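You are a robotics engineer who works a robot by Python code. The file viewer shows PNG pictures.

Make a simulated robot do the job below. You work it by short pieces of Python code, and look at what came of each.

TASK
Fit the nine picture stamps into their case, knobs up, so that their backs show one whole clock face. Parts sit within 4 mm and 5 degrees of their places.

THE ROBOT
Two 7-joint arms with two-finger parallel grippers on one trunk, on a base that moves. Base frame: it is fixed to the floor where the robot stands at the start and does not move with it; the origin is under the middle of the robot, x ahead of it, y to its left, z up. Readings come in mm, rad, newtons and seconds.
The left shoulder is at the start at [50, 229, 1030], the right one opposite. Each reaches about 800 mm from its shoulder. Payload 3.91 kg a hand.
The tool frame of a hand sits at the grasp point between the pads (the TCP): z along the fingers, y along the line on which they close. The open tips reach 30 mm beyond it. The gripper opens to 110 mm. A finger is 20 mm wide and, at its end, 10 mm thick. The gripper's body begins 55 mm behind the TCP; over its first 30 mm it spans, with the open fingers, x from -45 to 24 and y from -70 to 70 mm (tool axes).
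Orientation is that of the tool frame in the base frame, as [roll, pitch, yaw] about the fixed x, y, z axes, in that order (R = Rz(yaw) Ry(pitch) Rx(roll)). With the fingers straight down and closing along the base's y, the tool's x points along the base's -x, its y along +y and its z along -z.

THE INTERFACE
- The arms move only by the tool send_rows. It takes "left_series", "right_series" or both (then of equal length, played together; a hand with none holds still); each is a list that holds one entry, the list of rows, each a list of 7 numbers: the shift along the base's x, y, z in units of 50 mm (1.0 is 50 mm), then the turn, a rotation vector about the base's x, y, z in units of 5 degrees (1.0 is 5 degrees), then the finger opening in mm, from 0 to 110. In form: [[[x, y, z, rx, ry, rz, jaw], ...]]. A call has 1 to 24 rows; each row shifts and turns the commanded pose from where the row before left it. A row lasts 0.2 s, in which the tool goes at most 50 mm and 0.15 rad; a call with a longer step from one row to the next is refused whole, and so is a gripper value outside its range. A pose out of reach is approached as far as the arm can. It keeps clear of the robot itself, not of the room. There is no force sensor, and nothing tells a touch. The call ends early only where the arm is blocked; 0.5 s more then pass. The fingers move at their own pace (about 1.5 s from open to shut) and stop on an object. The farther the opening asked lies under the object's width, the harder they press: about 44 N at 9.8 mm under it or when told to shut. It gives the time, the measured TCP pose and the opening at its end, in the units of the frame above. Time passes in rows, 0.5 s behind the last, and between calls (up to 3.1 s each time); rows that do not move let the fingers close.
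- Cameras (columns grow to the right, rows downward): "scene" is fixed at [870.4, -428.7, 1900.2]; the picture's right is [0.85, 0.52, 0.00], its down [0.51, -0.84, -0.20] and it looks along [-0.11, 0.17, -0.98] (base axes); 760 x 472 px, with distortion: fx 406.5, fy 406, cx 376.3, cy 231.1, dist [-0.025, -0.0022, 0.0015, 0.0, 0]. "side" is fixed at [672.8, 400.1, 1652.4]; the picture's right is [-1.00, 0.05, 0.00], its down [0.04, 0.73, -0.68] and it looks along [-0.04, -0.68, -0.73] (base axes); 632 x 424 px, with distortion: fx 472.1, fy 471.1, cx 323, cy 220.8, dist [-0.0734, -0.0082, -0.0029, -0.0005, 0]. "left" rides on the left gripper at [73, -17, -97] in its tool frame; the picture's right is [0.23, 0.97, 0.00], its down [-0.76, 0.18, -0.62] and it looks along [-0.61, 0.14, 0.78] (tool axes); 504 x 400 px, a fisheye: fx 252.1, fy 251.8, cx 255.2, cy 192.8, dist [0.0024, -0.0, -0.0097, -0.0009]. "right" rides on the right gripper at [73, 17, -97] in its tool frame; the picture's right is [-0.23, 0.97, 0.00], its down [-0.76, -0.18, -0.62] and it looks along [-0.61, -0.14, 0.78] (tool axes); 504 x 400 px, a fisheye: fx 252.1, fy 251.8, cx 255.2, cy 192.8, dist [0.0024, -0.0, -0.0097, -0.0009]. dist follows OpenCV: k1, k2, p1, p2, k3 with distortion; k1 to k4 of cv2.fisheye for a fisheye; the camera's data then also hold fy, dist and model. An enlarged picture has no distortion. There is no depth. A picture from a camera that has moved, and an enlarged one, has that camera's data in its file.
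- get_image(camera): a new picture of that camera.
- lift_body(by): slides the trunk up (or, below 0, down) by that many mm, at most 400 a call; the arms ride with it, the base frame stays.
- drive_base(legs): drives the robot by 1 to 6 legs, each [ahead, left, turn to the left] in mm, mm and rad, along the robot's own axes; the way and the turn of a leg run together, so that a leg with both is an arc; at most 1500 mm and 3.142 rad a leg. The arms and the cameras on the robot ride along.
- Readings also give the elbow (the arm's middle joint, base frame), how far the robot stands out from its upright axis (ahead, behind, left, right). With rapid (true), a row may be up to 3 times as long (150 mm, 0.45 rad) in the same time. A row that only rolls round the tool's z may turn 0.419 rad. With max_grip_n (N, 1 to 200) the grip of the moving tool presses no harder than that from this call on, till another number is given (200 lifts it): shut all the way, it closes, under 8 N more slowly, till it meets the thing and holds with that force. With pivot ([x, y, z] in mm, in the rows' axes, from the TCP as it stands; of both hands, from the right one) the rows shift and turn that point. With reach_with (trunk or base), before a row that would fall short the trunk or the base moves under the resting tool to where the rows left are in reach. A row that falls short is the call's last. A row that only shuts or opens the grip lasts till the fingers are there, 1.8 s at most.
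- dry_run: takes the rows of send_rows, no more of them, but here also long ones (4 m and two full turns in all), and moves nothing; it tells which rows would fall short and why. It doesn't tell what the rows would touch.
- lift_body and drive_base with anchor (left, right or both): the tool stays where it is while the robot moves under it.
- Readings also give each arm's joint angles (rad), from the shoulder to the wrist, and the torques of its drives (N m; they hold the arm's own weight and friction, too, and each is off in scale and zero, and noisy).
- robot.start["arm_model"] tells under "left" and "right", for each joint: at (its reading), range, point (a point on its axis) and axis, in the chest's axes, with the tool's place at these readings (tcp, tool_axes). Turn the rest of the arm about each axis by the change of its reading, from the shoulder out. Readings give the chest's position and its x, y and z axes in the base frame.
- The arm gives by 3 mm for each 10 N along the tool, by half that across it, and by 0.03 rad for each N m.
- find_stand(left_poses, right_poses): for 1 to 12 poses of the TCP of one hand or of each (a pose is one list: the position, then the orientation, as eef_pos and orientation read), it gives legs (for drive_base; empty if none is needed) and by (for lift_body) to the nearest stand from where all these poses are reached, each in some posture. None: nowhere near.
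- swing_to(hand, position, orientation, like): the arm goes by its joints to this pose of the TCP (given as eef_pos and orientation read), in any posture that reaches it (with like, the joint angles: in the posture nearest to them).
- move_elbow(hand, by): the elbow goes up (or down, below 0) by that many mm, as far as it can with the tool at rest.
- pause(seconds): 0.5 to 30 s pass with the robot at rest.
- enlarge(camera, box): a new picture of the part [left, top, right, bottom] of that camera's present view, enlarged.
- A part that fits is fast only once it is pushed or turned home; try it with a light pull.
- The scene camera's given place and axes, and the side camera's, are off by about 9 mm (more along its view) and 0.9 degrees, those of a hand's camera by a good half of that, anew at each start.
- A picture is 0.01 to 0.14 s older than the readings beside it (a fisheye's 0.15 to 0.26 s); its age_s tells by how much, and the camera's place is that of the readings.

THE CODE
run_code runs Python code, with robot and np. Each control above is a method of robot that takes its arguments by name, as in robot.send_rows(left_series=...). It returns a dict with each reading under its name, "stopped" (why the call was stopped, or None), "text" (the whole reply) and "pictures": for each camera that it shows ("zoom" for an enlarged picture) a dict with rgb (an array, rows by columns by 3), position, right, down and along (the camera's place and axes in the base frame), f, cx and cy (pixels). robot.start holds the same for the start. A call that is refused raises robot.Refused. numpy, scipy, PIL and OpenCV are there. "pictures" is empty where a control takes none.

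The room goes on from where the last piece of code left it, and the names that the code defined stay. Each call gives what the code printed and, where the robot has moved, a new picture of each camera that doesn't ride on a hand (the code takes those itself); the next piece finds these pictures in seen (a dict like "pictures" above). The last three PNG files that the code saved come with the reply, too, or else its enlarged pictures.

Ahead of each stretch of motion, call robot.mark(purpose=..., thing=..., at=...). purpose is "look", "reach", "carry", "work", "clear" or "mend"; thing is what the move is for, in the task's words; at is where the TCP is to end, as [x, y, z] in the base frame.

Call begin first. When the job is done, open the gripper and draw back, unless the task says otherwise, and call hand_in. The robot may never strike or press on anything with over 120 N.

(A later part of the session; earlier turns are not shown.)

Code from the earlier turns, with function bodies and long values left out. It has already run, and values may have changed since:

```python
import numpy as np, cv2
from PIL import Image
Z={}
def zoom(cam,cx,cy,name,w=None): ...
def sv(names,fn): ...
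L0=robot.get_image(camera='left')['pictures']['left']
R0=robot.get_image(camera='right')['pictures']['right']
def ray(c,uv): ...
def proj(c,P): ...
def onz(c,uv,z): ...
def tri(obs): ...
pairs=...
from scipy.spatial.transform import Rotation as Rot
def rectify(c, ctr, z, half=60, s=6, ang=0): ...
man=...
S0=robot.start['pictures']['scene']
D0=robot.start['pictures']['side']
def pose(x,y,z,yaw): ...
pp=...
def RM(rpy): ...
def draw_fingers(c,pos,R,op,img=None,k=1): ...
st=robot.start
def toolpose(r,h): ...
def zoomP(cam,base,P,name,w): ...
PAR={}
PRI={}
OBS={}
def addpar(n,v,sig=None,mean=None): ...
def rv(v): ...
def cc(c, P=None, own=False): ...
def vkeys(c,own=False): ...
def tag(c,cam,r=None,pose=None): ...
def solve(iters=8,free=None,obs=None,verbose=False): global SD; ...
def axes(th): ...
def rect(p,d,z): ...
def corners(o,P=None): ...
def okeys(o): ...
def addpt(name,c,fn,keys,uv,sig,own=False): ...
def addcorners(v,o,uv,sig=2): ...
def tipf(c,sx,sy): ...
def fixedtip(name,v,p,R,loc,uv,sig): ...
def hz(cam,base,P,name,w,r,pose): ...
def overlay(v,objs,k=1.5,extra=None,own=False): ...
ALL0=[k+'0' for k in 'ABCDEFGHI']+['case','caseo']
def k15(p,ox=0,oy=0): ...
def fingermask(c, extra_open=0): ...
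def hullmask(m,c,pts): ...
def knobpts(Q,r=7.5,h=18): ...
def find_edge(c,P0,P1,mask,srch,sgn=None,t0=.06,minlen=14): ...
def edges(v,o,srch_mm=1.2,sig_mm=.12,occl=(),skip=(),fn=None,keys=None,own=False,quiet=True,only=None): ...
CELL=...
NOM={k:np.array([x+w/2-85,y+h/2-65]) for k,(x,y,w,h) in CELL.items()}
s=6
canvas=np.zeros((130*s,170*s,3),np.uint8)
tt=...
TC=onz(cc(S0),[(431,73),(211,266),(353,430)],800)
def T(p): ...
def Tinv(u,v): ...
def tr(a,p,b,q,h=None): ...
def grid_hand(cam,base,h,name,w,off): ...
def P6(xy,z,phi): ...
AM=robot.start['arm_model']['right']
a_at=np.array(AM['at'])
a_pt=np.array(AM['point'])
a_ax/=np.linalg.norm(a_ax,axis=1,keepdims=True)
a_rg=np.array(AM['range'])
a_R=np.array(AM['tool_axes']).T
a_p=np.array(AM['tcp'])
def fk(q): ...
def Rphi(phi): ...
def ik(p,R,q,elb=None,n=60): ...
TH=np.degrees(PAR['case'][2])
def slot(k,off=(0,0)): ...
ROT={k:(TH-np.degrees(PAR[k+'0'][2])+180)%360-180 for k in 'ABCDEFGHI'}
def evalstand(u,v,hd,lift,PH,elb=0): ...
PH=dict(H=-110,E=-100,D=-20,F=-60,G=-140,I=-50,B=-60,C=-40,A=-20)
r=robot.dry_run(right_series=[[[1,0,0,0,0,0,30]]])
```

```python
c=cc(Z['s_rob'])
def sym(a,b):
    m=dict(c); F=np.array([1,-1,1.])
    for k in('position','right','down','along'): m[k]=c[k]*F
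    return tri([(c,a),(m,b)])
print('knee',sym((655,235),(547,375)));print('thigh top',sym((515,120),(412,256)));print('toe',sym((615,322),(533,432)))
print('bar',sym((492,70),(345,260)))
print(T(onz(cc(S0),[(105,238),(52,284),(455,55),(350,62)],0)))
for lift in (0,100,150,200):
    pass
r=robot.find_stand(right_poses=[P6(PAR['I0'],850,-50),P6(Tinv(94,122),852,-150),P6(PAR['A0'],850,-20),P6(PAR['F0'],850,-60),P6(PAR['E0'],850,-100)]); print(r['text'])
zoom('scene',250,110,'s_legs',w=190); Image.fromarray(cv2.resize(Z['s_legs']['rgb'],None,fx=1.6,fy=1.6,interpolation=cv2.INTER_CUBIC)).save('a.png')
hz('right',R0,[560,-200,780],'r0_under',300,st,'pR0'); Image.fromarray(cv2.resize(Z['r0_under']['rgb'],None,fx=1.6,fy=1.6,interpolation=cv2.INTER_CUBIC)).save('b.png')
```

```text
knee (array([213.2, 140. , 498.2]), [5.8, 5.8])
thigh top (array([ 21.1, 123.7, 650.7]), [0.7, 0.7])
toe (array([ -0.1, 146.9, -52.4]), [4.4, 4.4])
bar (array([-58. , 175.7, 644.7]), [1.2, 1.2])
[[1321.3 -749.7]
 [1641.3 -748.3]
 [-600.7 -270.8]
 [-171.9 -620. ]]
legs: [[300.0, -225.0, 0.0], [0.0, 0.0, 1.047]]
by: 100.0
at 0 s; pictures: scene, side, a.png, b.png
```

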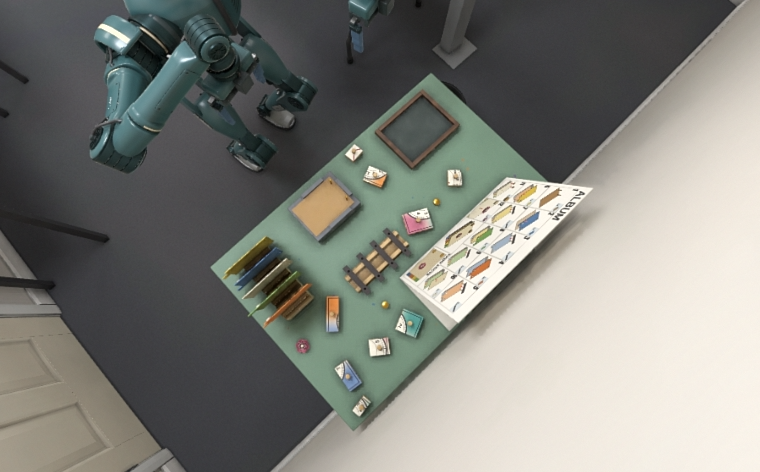

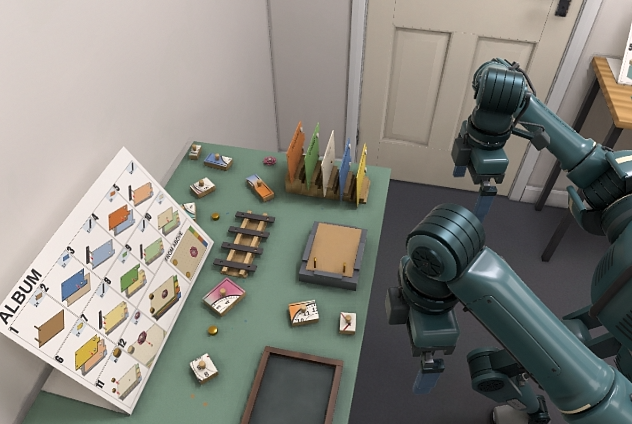

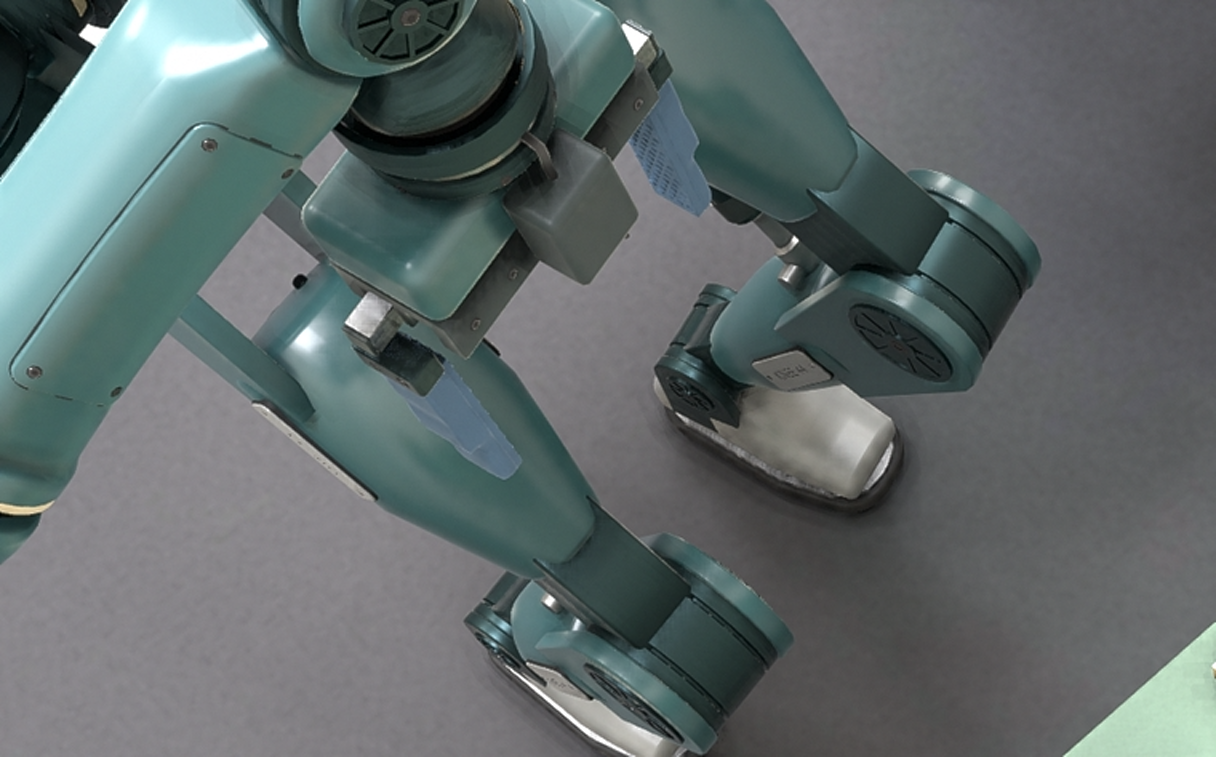

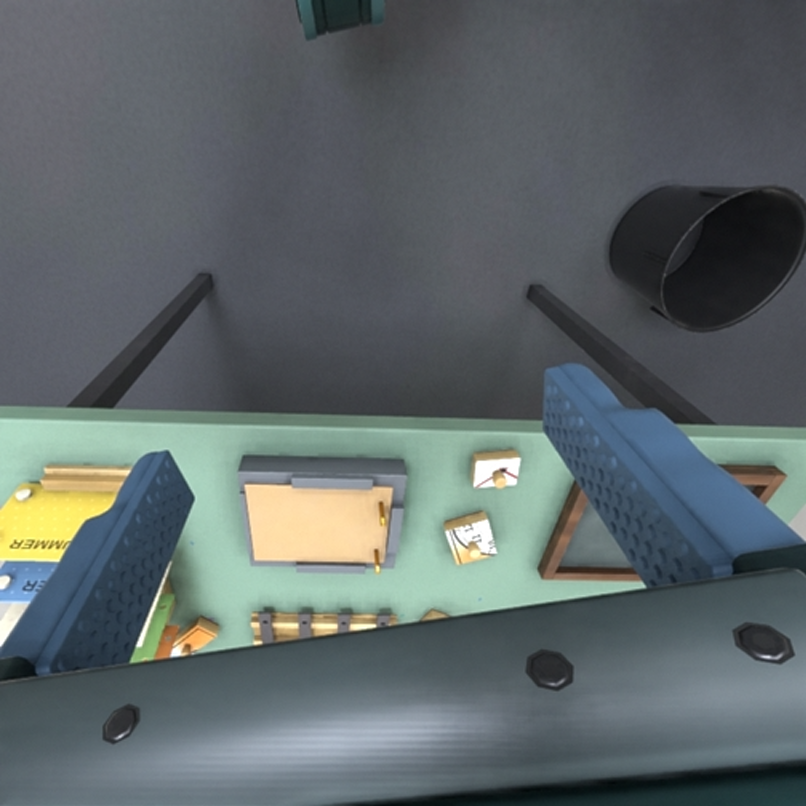

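```python
goal=Tinv(530,-220); th=np.radians(45)
V=np.array([[np.sin(th),-(1-np.cos(th))],[1-np.cos(th),np.sin(th)]])/th
al=np.linalg.solve(V,goal); print(goal,al)
robot.mark(purpose='reach',thing='blue stamp with the 7 (stand for the stamps and the case)',at=[float(PAR['H0'][0]),float(PAR['H0'][1]),850.])
r=robot.lift_body(by=120); print(r['stopped'],r['chest position'])
r=robot.drive_base(legs=[[float(al[0]),float(al[1]),float(th)]]); print(r['text']); last=r
print(T(r['robot x, y, heading'][:2]))
```

```text
[ 294.8 -197.8] [ 201.8 -303.3]
None [1.1, 0.4, 1150.6]
time_s: 5.4
left_eef_pos: [598.4, 248.4, 1228.9]
left_orientation: [-3.141, 0.0, -2.363]
left_opening: 109.9
left_joint angles: [2.03, 0.244, -1.456, 0.932, -1.325, 2.009, -2.372]
left_joint torques: [15.94, -0.24, 3.66, -0.98, 0.0, -0.25, 0.11]
left_elbow: [328.3, 224.8, 1289.8]
right_eef_pos: [694.9, -71.5, 1212.3]
right_orientation: [-3.142, -0.001, -2.363]
right_opening: 109.9
right_joint angles: [2.058, 0.752, -1.344, 1.789, -1.056, 2.009, -1.944]
right_joint torques: [10.99, -0.87, 4.77, -1.81, 0.03, -0.08, 0.02]
right_elbow: [781.5, -323.4, 1269.0]
trunk travel left (down, up): [-370.0, 133.0]
robot x, y, heading: [298.3, -201.3, 0.775]
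stands out: [578.0, 295.0, 351.0, 493.0]
chest position: [298.4, -201.9, 1149.6]
chest axes: [[0.7124, 0.7018, 0.0001], [-0.7018, 0.7124, -0.0003], [-0.0003, 0.0001, 1.0]]
[ 532.5 -215.7]
at 5 s; pictures: scene, side
```

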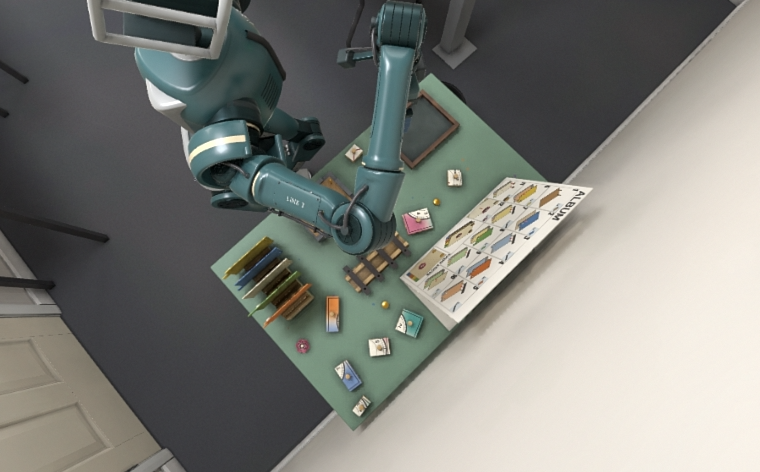

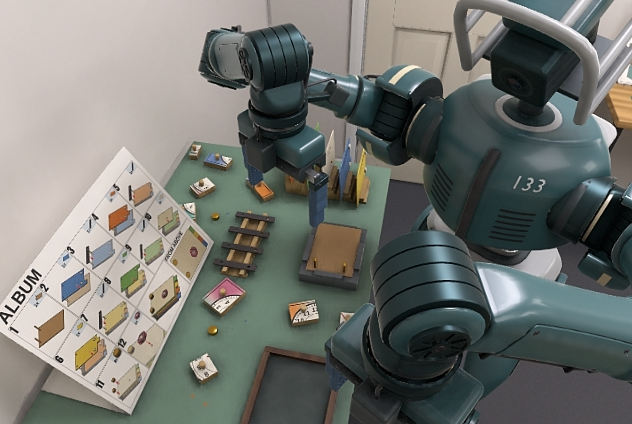

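```python
def mount(c):
    M=np.stack([c['right'],c['down'],c['along']],1); return c['tR'].T@(c['position']-c['tp']),c['tR'].T@M
np.set_printoptions(precision=3)
NP=[0]
def snap(h='right'):
    global last
    r=robot.get_image(camera=h); NP[0]+=1; n=f'{h[0]}{NP[0]}'
    rr=r if h+'_eef_pos' in r else last
    c=tag(r['pictures'][h],h,rr,'p'+n); c['rr']=rr; Z[n]=c; return n
def hzoom(n,P,suffix,w=84):
    b=Z[n]; hz(b['cam'],b,P,n+suffix,w,b['rr'],b['pose']); return n+suffix
def ctr(o): return corners(o).mean(0)
n=snap(); print(Z[n]['rr'] is last, mount(R0),mount(Z[n]),Z[n]['rr']['right_eef_pos'])
vs=[hzoom(n,ctr('case'),'case',170),hzoom(n,ctr('A0'),'A'),hzoom(n,ctr('B0'),'B'),hzoom(n,ctr('C0'),'C'),hzoom(n,ctr('D0'),'D')]
Z['t_full']=dict(rgb=cv2.resize(Z[n]['rgb'],None,fx=1.5,fy=1.5))
sv([overlay(v,ALL0) for v in vs]+['t_full'],'a.png')
```

```text
True (array([ 72.69 ,  16.585, -97.51 ]), array([[-0.226, -0.762, -0.608],
       [ 0.974, -0.176, -0.141],
       [-0.   , -0.624,  0.782]])) (array([ 74.114,  18.133, -96.819]), array([[-0.23 , -0.761, -0.607],
       [ 0.973, -0.18 , -0.143],
       [-0.   , -0.623,  0.782]])) [694.9, -71.5, 1212.3]
at 5 s; pictures: none, as the robot has not moved
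```

```python
r=robot.get_image(camera='right'); print(r.keys(), r['text']); print(r['pictures']['right']['position'],Z[n]['position'],Z[n+'A']['position'])
r=robot.dry_run(right_series=[[[0,0,0,0,0,0,110]]]); print(r.keys())
print([m for m in dir(robot) if not m.startswith('_')])
print(mount(L0))
```

```text
dict_keys(['stopped', 'text', 'taken', 'pictures']) taken
[ 629.5 -110.6 1309.2] [ 629.5 -110.6 1309.2] [ 629.5 -110.6 1309.2]
dict_keys(['stopped', 'text', 'every row is in reach', 'pictures'])
['Refused', 'start']
(array([ 72.576, -15.473, -96.591]), array([[ 0.229, -0.761, -0.607],
       [ 0.973,  0.178,  0.144],
       [-0.002, -0.624,  0.781]]))
at 5 s; pictures: scene, side
```

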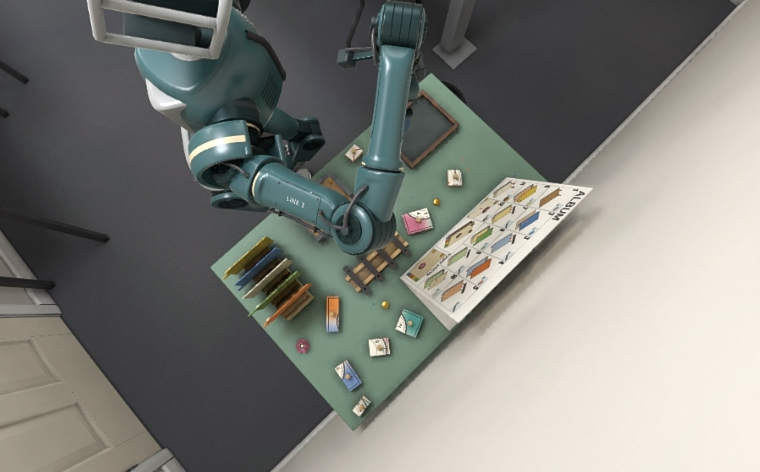

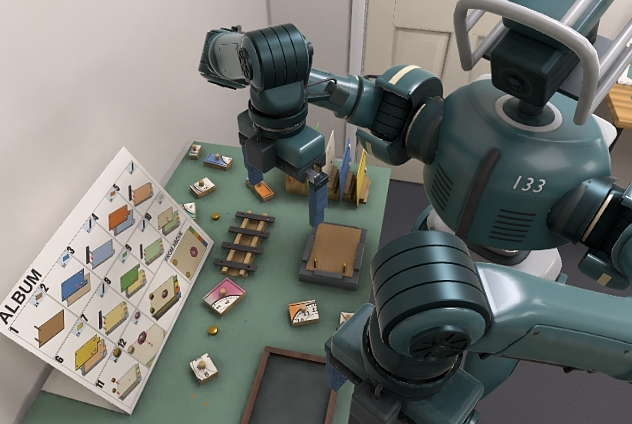

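View /workdir/runs/start0/a.png

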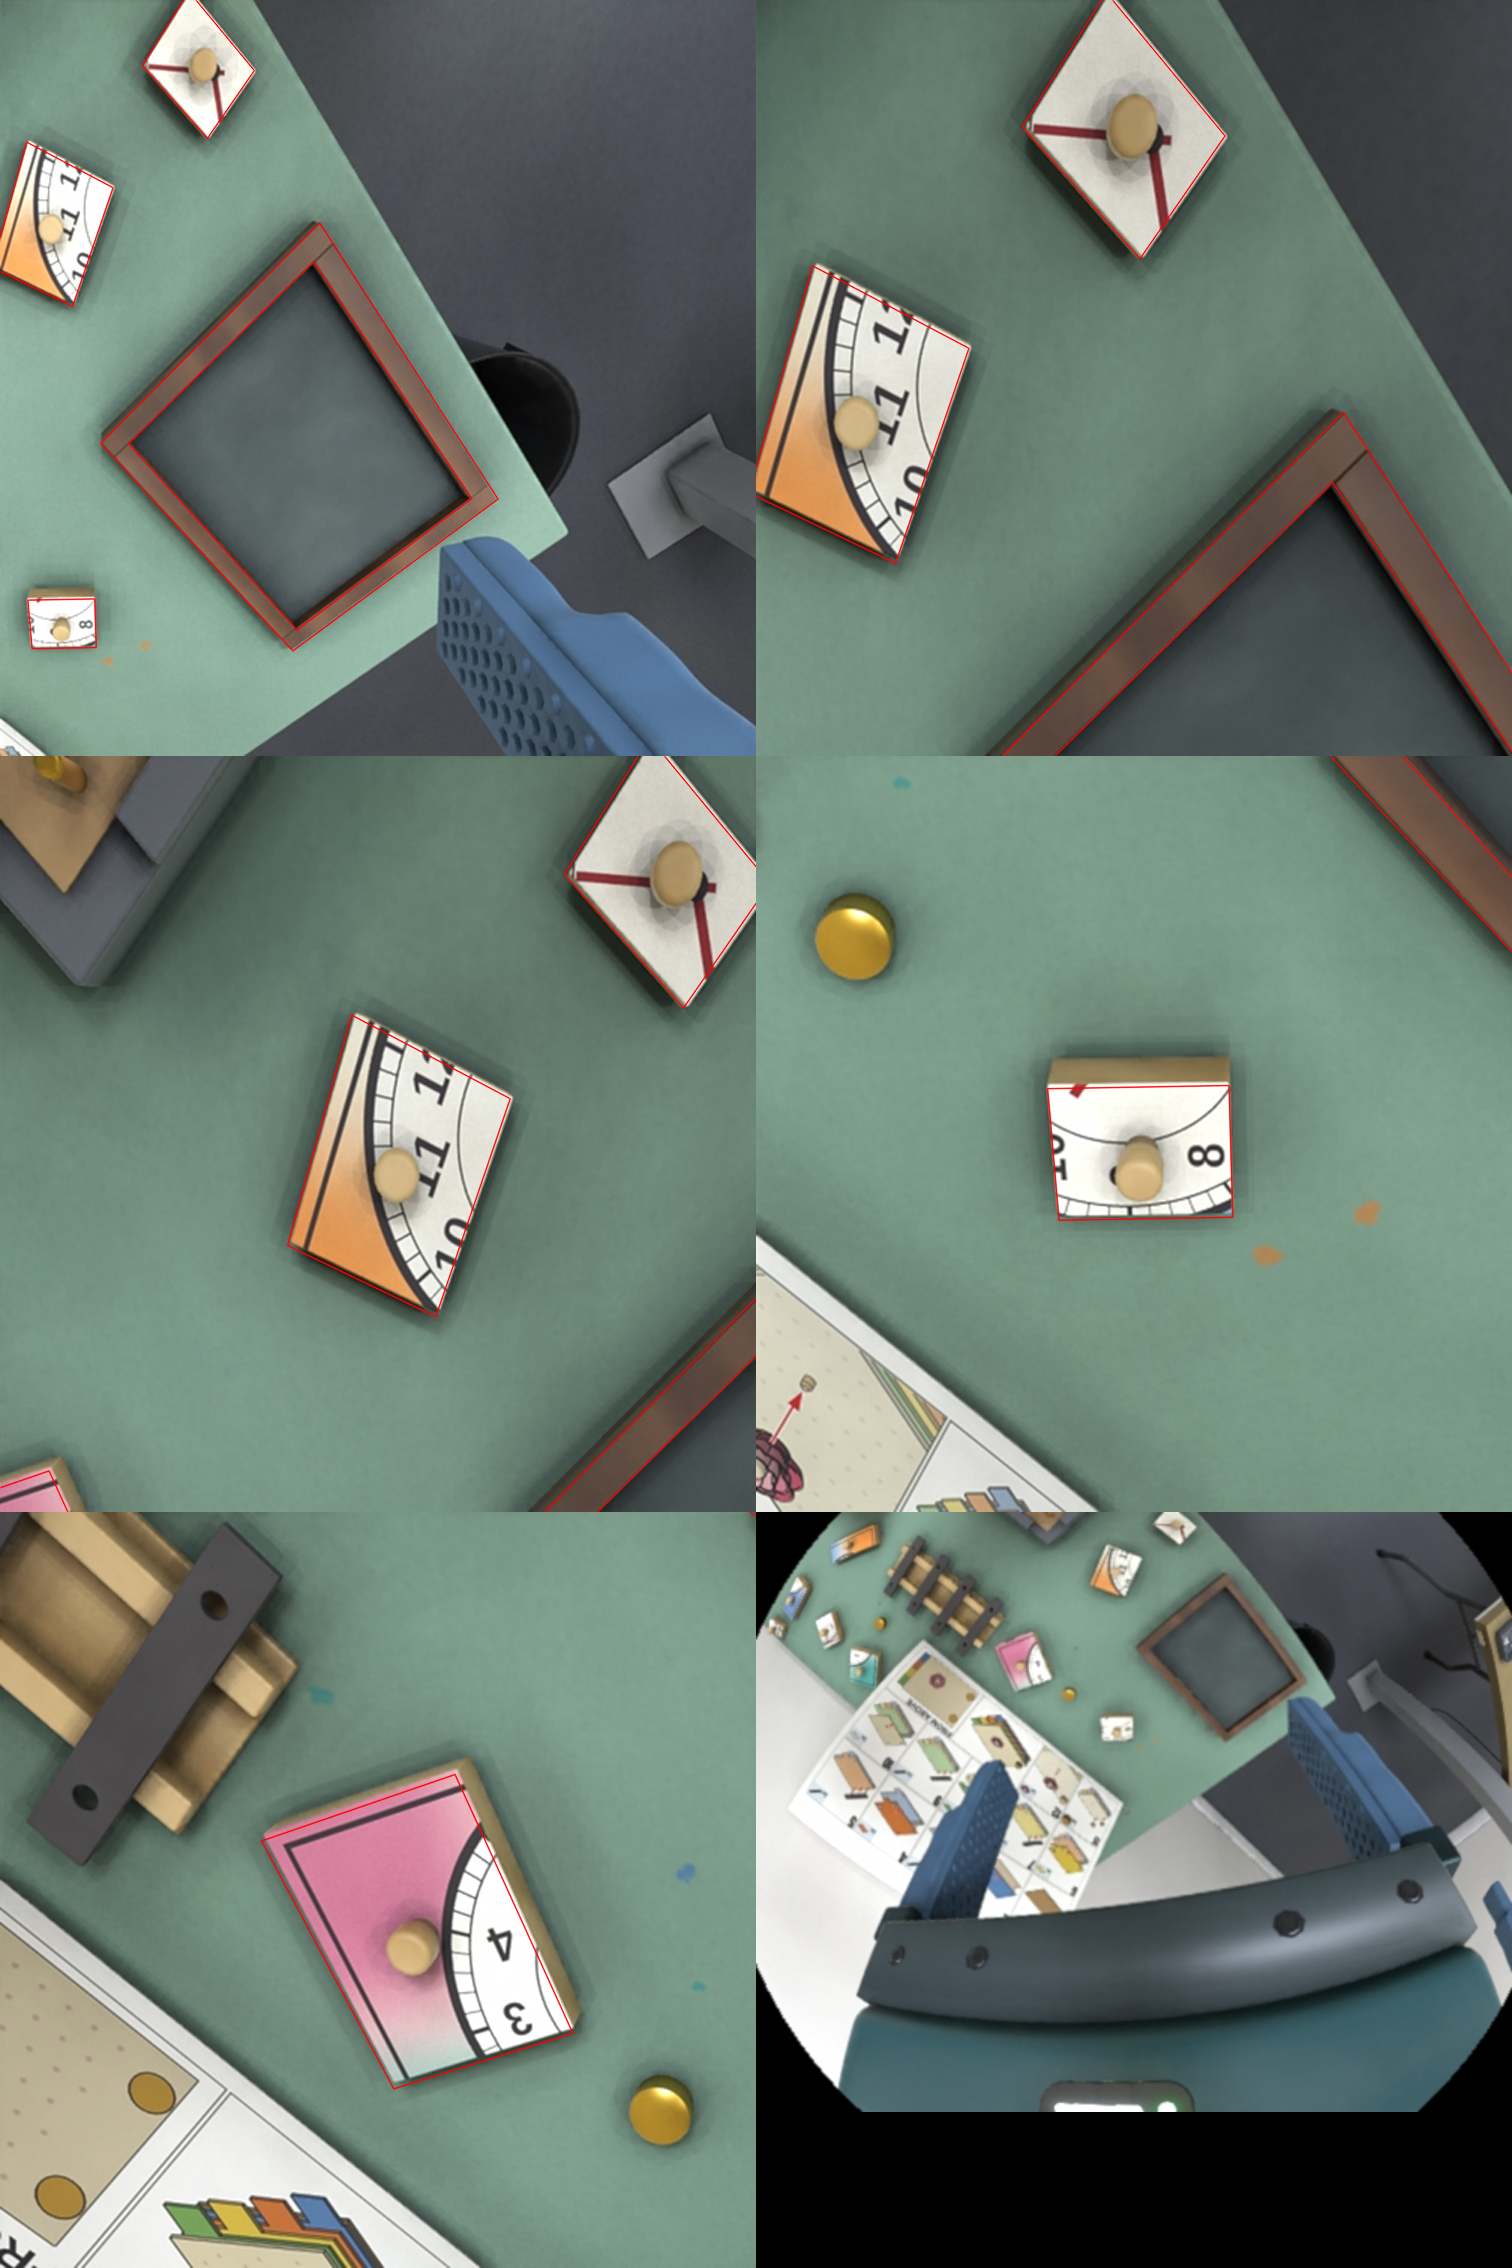

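```python
def orth(M):
    U,_,Vt=np.linalg.svd(M); return U@Vt
MN={'right':(np.array([73.1,17.,-97.]),orth(np.array([[-.228,-.761,-.607],[.974,-.178,-.142],[0,-.624,.782]]))),
    'left':(np.array([73.1,-17.,-97.]),orth(np.array([[.228,-.761,-.607],[.974,.178,.142],[0,-.624,.782]])))}
MOUNTS=[]
def remount(c):
    if c.get('done'): return
    m,Mr=MN[c['cam']]; M=orth(np.stack([c['right'],c['down'],c['along']],1)); c['mnt']=mount(c)
    R2=M@Mr.T; p2=c['position']-R2@m
    R=orth(R2+c['tR']); p=(p2+c['tp'])/2
    c['tp'],c['tR']=p,R; M=R@Mr; c.update(position=p+R@m,right=M[:,0],down=M[:,1],along=M[:,2],done=True)
    PRI[c['pose']]=(np.zeros(6),np.array([.4,.4,.4,.0008,.0008,.0008]))
_tag=tag
def tag(c,cam,r=None,pose=None):
    _tag(c,cam,r,pose)
    if r is not None: remount(c)
    return c
for c in list(Z.values())+[R0,L0]:
    if 'tp' in c: remount(c)
print(solve(4))
for it in range(2):
    for v,os_ in {n+'case':['case','caseo'],n+'A':['A0'],n+'B':['B0'],n+'C':['C0'],n+'D':['D0']}.items():
        for o in os_: edges(v,o,1.8 if it==0 else .8)
    print(solve(5))
# the sizes are whole mm, 1 mm under the cells
for k in CELL: print(k,PAR['dim_'+k],np.array(CELL[k][2:])-1)
for p_ in ['cam_right','cam_scene','cam_side','ztop','zrim','case','dim_case','wall','tip','pr1','pR0']: print(p_,PAR[p_],SD[p_])
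def bad(th=2.5):
    for n_,o in OBS.items():
        r=o['f'](PAR)
        if np.abs(r).max()>th: print('  res',n_,np.round(r,1))
bad()
# ---- motion helpers
CMD=dict(p=Z[n]['tp'].copy(),R=Z[n]['tR'].copy(),jaw=110.)
def phi_of(R): return np.degrees(np.arctan2(-R[1,0],-R[0,0]))
CMD['phi']=phi_of(CMD['R'])
from scipy.interpolate import CubicSpline,PchipInterpolator
def plan(way,dphi,jaw,vmax=44,wmax=17,nrows=None,turn=(0,1),jw=(0,1),fix=None):
    """smooth path through way points (first = current), yaw change dphi (deg), jaw goal"""
    W=np.array(way,float); s=np.r_[0,np.cumsum(np.linalg.norm(np.diff(W,axis=0),axis=1)+1e-3)]
    sp=PchipInterpolator(s,W); ss=np.linspace(0,s[-1],400); Pd=sp(ss); L=np.r_[0,np.cumsum(np.linalg.norm(np.diff(Pd,axis=0),axis=1)+1e-9)]
    for N in ([nrows] if nrows else range(2,60)):
        t=np.arange(N+1)/N; a=min(.3,2.5/N); vel=np.minimum(1,np.minimum((t[1:]+t[:-1])/2,1-(t[1:]+t[:-1])/2)/a); f=np.r_[0,np.cumsum(vel)]/vel.sum()
        Pp=np.c_[[np.interp(f*L[-1],L,Pd[:,i]) for i in range(3)]].T
        g=np.clip((f-turn[0])/(turn[1]-turn[0]),0,1); dp=np.diff(Pp,axis=0); da=np.diff(g)*dphi
        if nrows or (np.linalg.norm(dp,axis=1).max()<=vmax and np.abs(da).max()<=wmax): break
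    j=CMD['jaw']+(jaw-CMD['jaw'])*np.clip((f[1:]-jw[0])/(jw[1]-jw[0]),0,1)
    rot=np.c_[0*da,0*da,da/5]
    if fix is not None: rot+=np.degrees(fix)/5/N
    return np.c_[dp/50,rot,j]
def dry(rows):
    return robot.dry_run(right_series=[np.array(rows).tolist()])['text']
print(CMD['p'],CMD['phi'])
```

```text
56.70823965395317
66.99150022658604
66.93057307826768
E [30.945 91.179] [31 91]
B [55.253 45.172] [55 45]
I [23.211 45.172] [23 45]
F [57.287 57.187] [57 57]
C [37.222 45.124] [37 45]
A [41.144 31.21 ] [41 31]
D [57.049 71.087] [57 71]
H [69.049 37.063] [69 37]
G [41.166 51.07 ] [41 51]
cam_right [-2.416 -2.184  5.764 -0.006  0.004  0.005] [0.27  0.286 0.671 0.001 0.001 0.001]
cam_scene [-1.594 -5.777 -8.642 -0.017  0.001 -0.002] [1.68  1.365 1.716 0.001 0.001 0.001]
cam_side [ 3.537  0.796 -1.523 -0.008  0.006 -0.001] [1.021 0.808 1.296 0.001 0.001 0.001]
ztop [817.612] [0.906]
zrim [819.68] [0.925]
case [701.855  73.383  -0.263] [0.637 0.477 0.001]
dim_case [170.873 130.852] [0.33  0.251]
wall [11.607] [0.053]
tip [ 9.775  0.64  29.928] [0.123 0.268 0.293]
pr1 [0.051 0.033 0.342 0.    0.    0.001] [0.352 0.343 0.328 0.001 0.001 0.001]
pR0 [ 0.194  0.024 -0.175 -0.    -0.    -0.001] [0.355 0.346 0.362 0.001 0.001 0.001]
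  res e_l0_case_case_1 [3.  0.4]
[ 694.153  -71.525 1212.189] 44.542651840707315
at 5 s; pictures: none, as the robot has not moved
```

```python
for k in CELL: PRI['dim_'+k]=(np.array(CELL[k][2:],float)-1+.1,np.array([.1,.1]))
solve(3)
LOG=[]
def go(rows,**kw):
    global last
    rows=np.array(rows,float)
    for i in range(0,len(rows),24):
        part=rows[i:i+24]
        r=robot.send_rows(right_series=[part.tolist()],**kw); last=r
        for w in part:
            CMD['p']=CMD['p']+w[:3]*50; CMD['R']=rv(np.radians(w[3:6]*5))@CMD['R']; CMD['phi']+=w[5]*5
        CMD['jaw']=part[-1,6]
        if r['stopped']: print('STOPPED',r['stopped'],r['text']); break
    p,R=toolpose(r,'right'); e=np.degrees(Rot.from_matrix(R@CMD['R'].T).as_rotvec()); LOG.append((CMD['p'].copy(),p,e))
    with np.printoptions(precision=2):
        print('t',r['time_s'],'tcp',p,'minus cmd',p-CMD['p'],'rot err',e,'phi',round(CMD['phi'],1),'open',r['right_opening'],'\n  q',np.degrees(r['right_joint angles']).round(),'elbow',T(r['right_elbow']).round(),r['right_elbow'][2],'chest z',r['chest position'][2],'tq',r['right_joint torques'])
    return r
def mk(purpose,thing,at): robot.mark(purpose=purpose,thing=thing,at=[float(round(a,1)) for a in at])
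NAME=dict(A='centre stamp with the clock hands',B='stamp with the 11',C='stamp with the 8 and 9',D='pink corner stamp with the 3 and 4',E='long orange corner stamp',F='teal corner stamp with the 2',G='stamp with the 5 and 6',H='blue corner stamp with the 7',I='narrow stamp with the 1')
ZG=850.5
g=np.r_[PAR['D0'][:2],ZG]
rows=plan([CMD['p'],g+[-25,15,130],g+[0,0,45]],20-CMD['phi'],28,wmax=8.3,jw=(0,.6)); print(len(rows),dry(rows))
mk('reach',NAME['D'],g); r=go(rows)
n=snap(); vs=[hzoom(n,ctr('D0'),'D',190),hzoom(n,Z[n]['tp']+Z[n]['tR']@[0,0,22],'tip',100)]
Z['t_full']=dict(rgb=cv2.resize(Z[n]['rgb'],None,fx=1.5,fy=1.5))
sv([overlay(v,ALL0) for v in vs]+['t_full'],'a.png')
```

```text
11 every row is in reach
t 8.1 tcp [ 841.8 -164.3  895.8] minus cmd [ 0.73 -0.01  0.3 ] rot err [-0.06  0.15 -0.08] phi 20.0 open 27.6 
  q [  98.   71. -111.  108.  -92.   76. -118.] elbow [647. 318.] 1156.8 chest z 1146.7 tq [10.1, -0.65, 5.89, 0.58, 0.06, -0.01, 0.03]
at 8 s; pictures: scene, side, a.png
```

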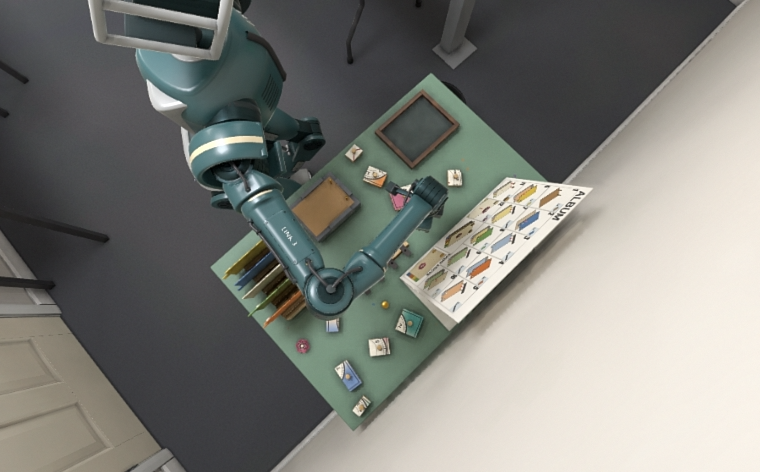

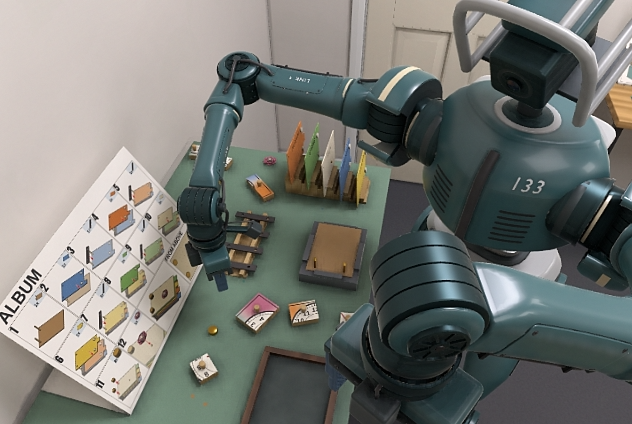

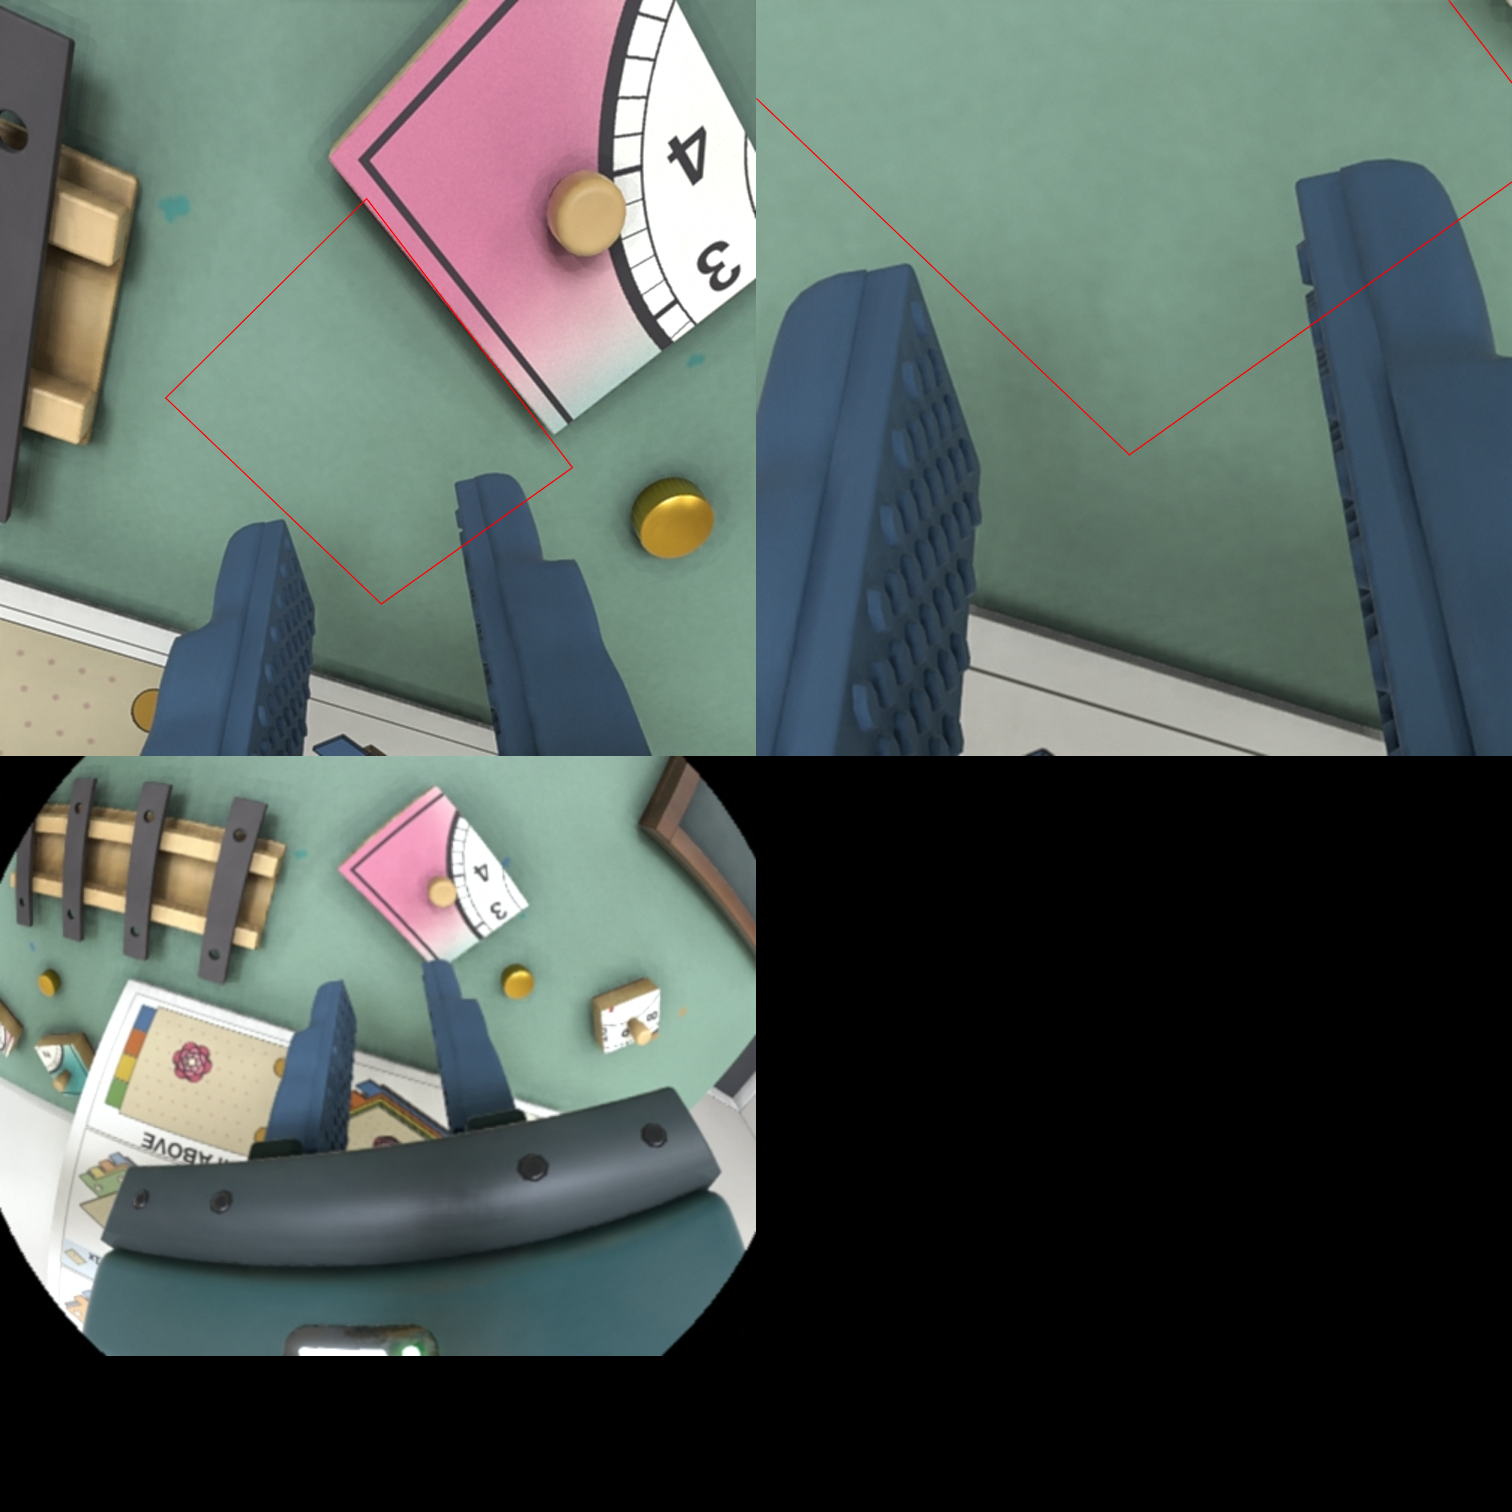

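```python
def fixzoom(cam,P,name,w=None):
    base=S0 if cam=='scene' else D0; uv=proj(cc(base),P)[0]; zoom(cam,uv[0],uv[1],name,w); tag(Z[name],cam); return name
a=np.abs(seen['side']['rgb'].astype(int)-D0['rgb']).clip(0,85).astype(np.uint8)*3; b=np.abs(seen['scene']['rgb'].astype(int)-S0['rgb']).clip(0,85).astype(np.uint8)*3
Z['t_a']=dict(rgb=a);Z['t_b']=dict(rgb=b)
Pk=onz(cc(Z[n+'D']),k15((588,215)),834.4)[0]; print(Pk)
v1=hzoom(n,Pk-[0,0,16],'D1',190); v2=fixzoom('side',Pk,'d_D1'); v3=fixzoom('scene',Pk,'s_D1')
addpar('D1',[Pk[0],Pk[1],PAR['D0'][2]],[50,50,.5])
sv(['t_a','t_b',overlay(v1,['D1','B0'],1),overlay(v2,['D1','B0'],1),overlay(v3,['D1','B0','C0'],1)],'a.png')
```

```text
[ 791.602 -134.088  834.4  ]
at 8 s; pictures: a.png
```

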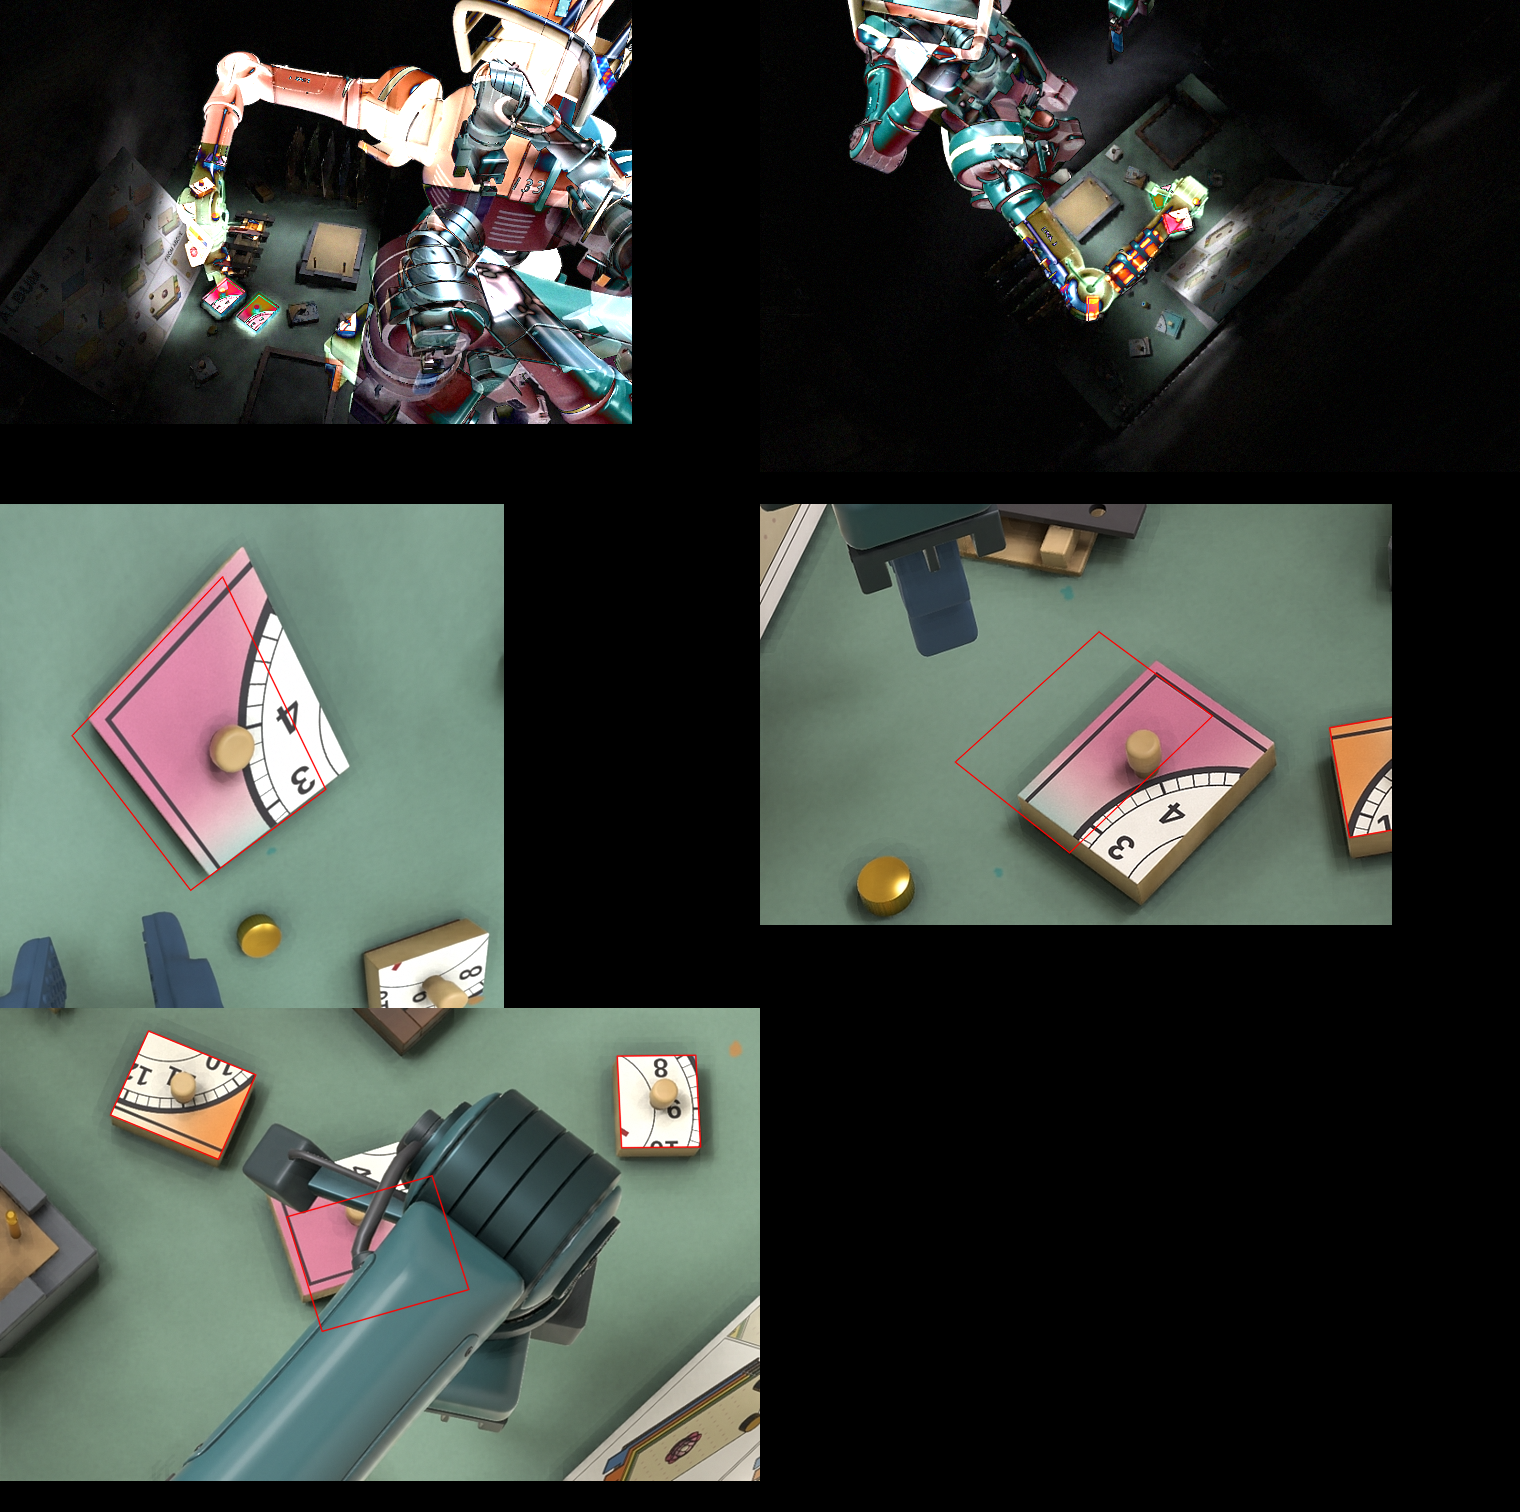

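```python
n=snap(); print(Z[n]['age_s'],Z[n]['tp'])
Pk2=onz(cc(Z['d_D1']),(383,240),834.4)[0]; print(Pk2)
PAR['D1'][:2]=Pk2[:2]
v1=hzoom(n,Pk2-[0,0,16],'D1',190); v2=fixzoom('side',Pk2,'d_D1'); v3=fixzoom('scene',Pk2,'s_D1')
sv([overlay(v1,['D1','B0'],1),overlay(v2,['D1','B0'],1),overlay(v3,['D1','B0','C0'],1)],'a.png')
```

```text
0.156 [ 841.641 -163.67   896.504]
[ 768.752 -120.087  834.4  ]
at 8 s; pictures: a.png
```

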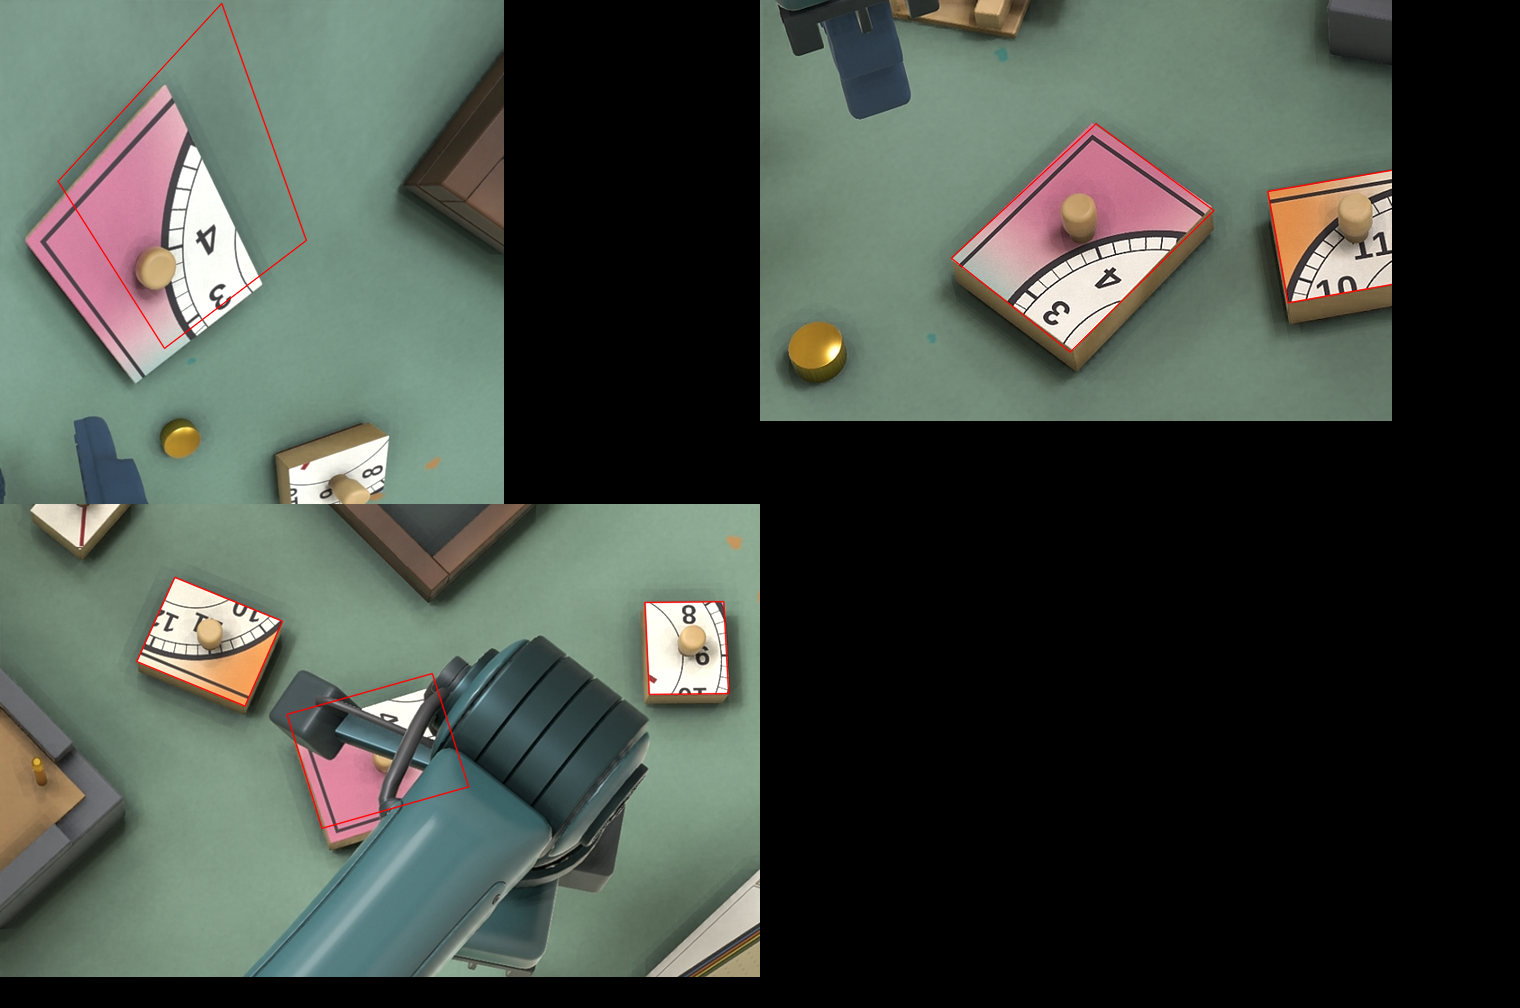

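```python
last=robot.pause(seconds=0.5); print(last['right_eef_pos'],last['time_s'])
n=snap()
v1=hzoom(n,Pk2-[0,0,16],'D1',190); v2=fixzoom('side',Pk2,'d_D1'); v3=fixzoom('scene',Pk2,'s_D1')
sv([overlay(v1,['D1','B0'],1),overlay(v2,['D1','B0'],1),overlay(v3,['D1','B0','C0'],1)],'a.png')
```

```text
[841.6, -164.1, 896.2] 8.9
at 9 s; pictures: scene, side, a.png
```

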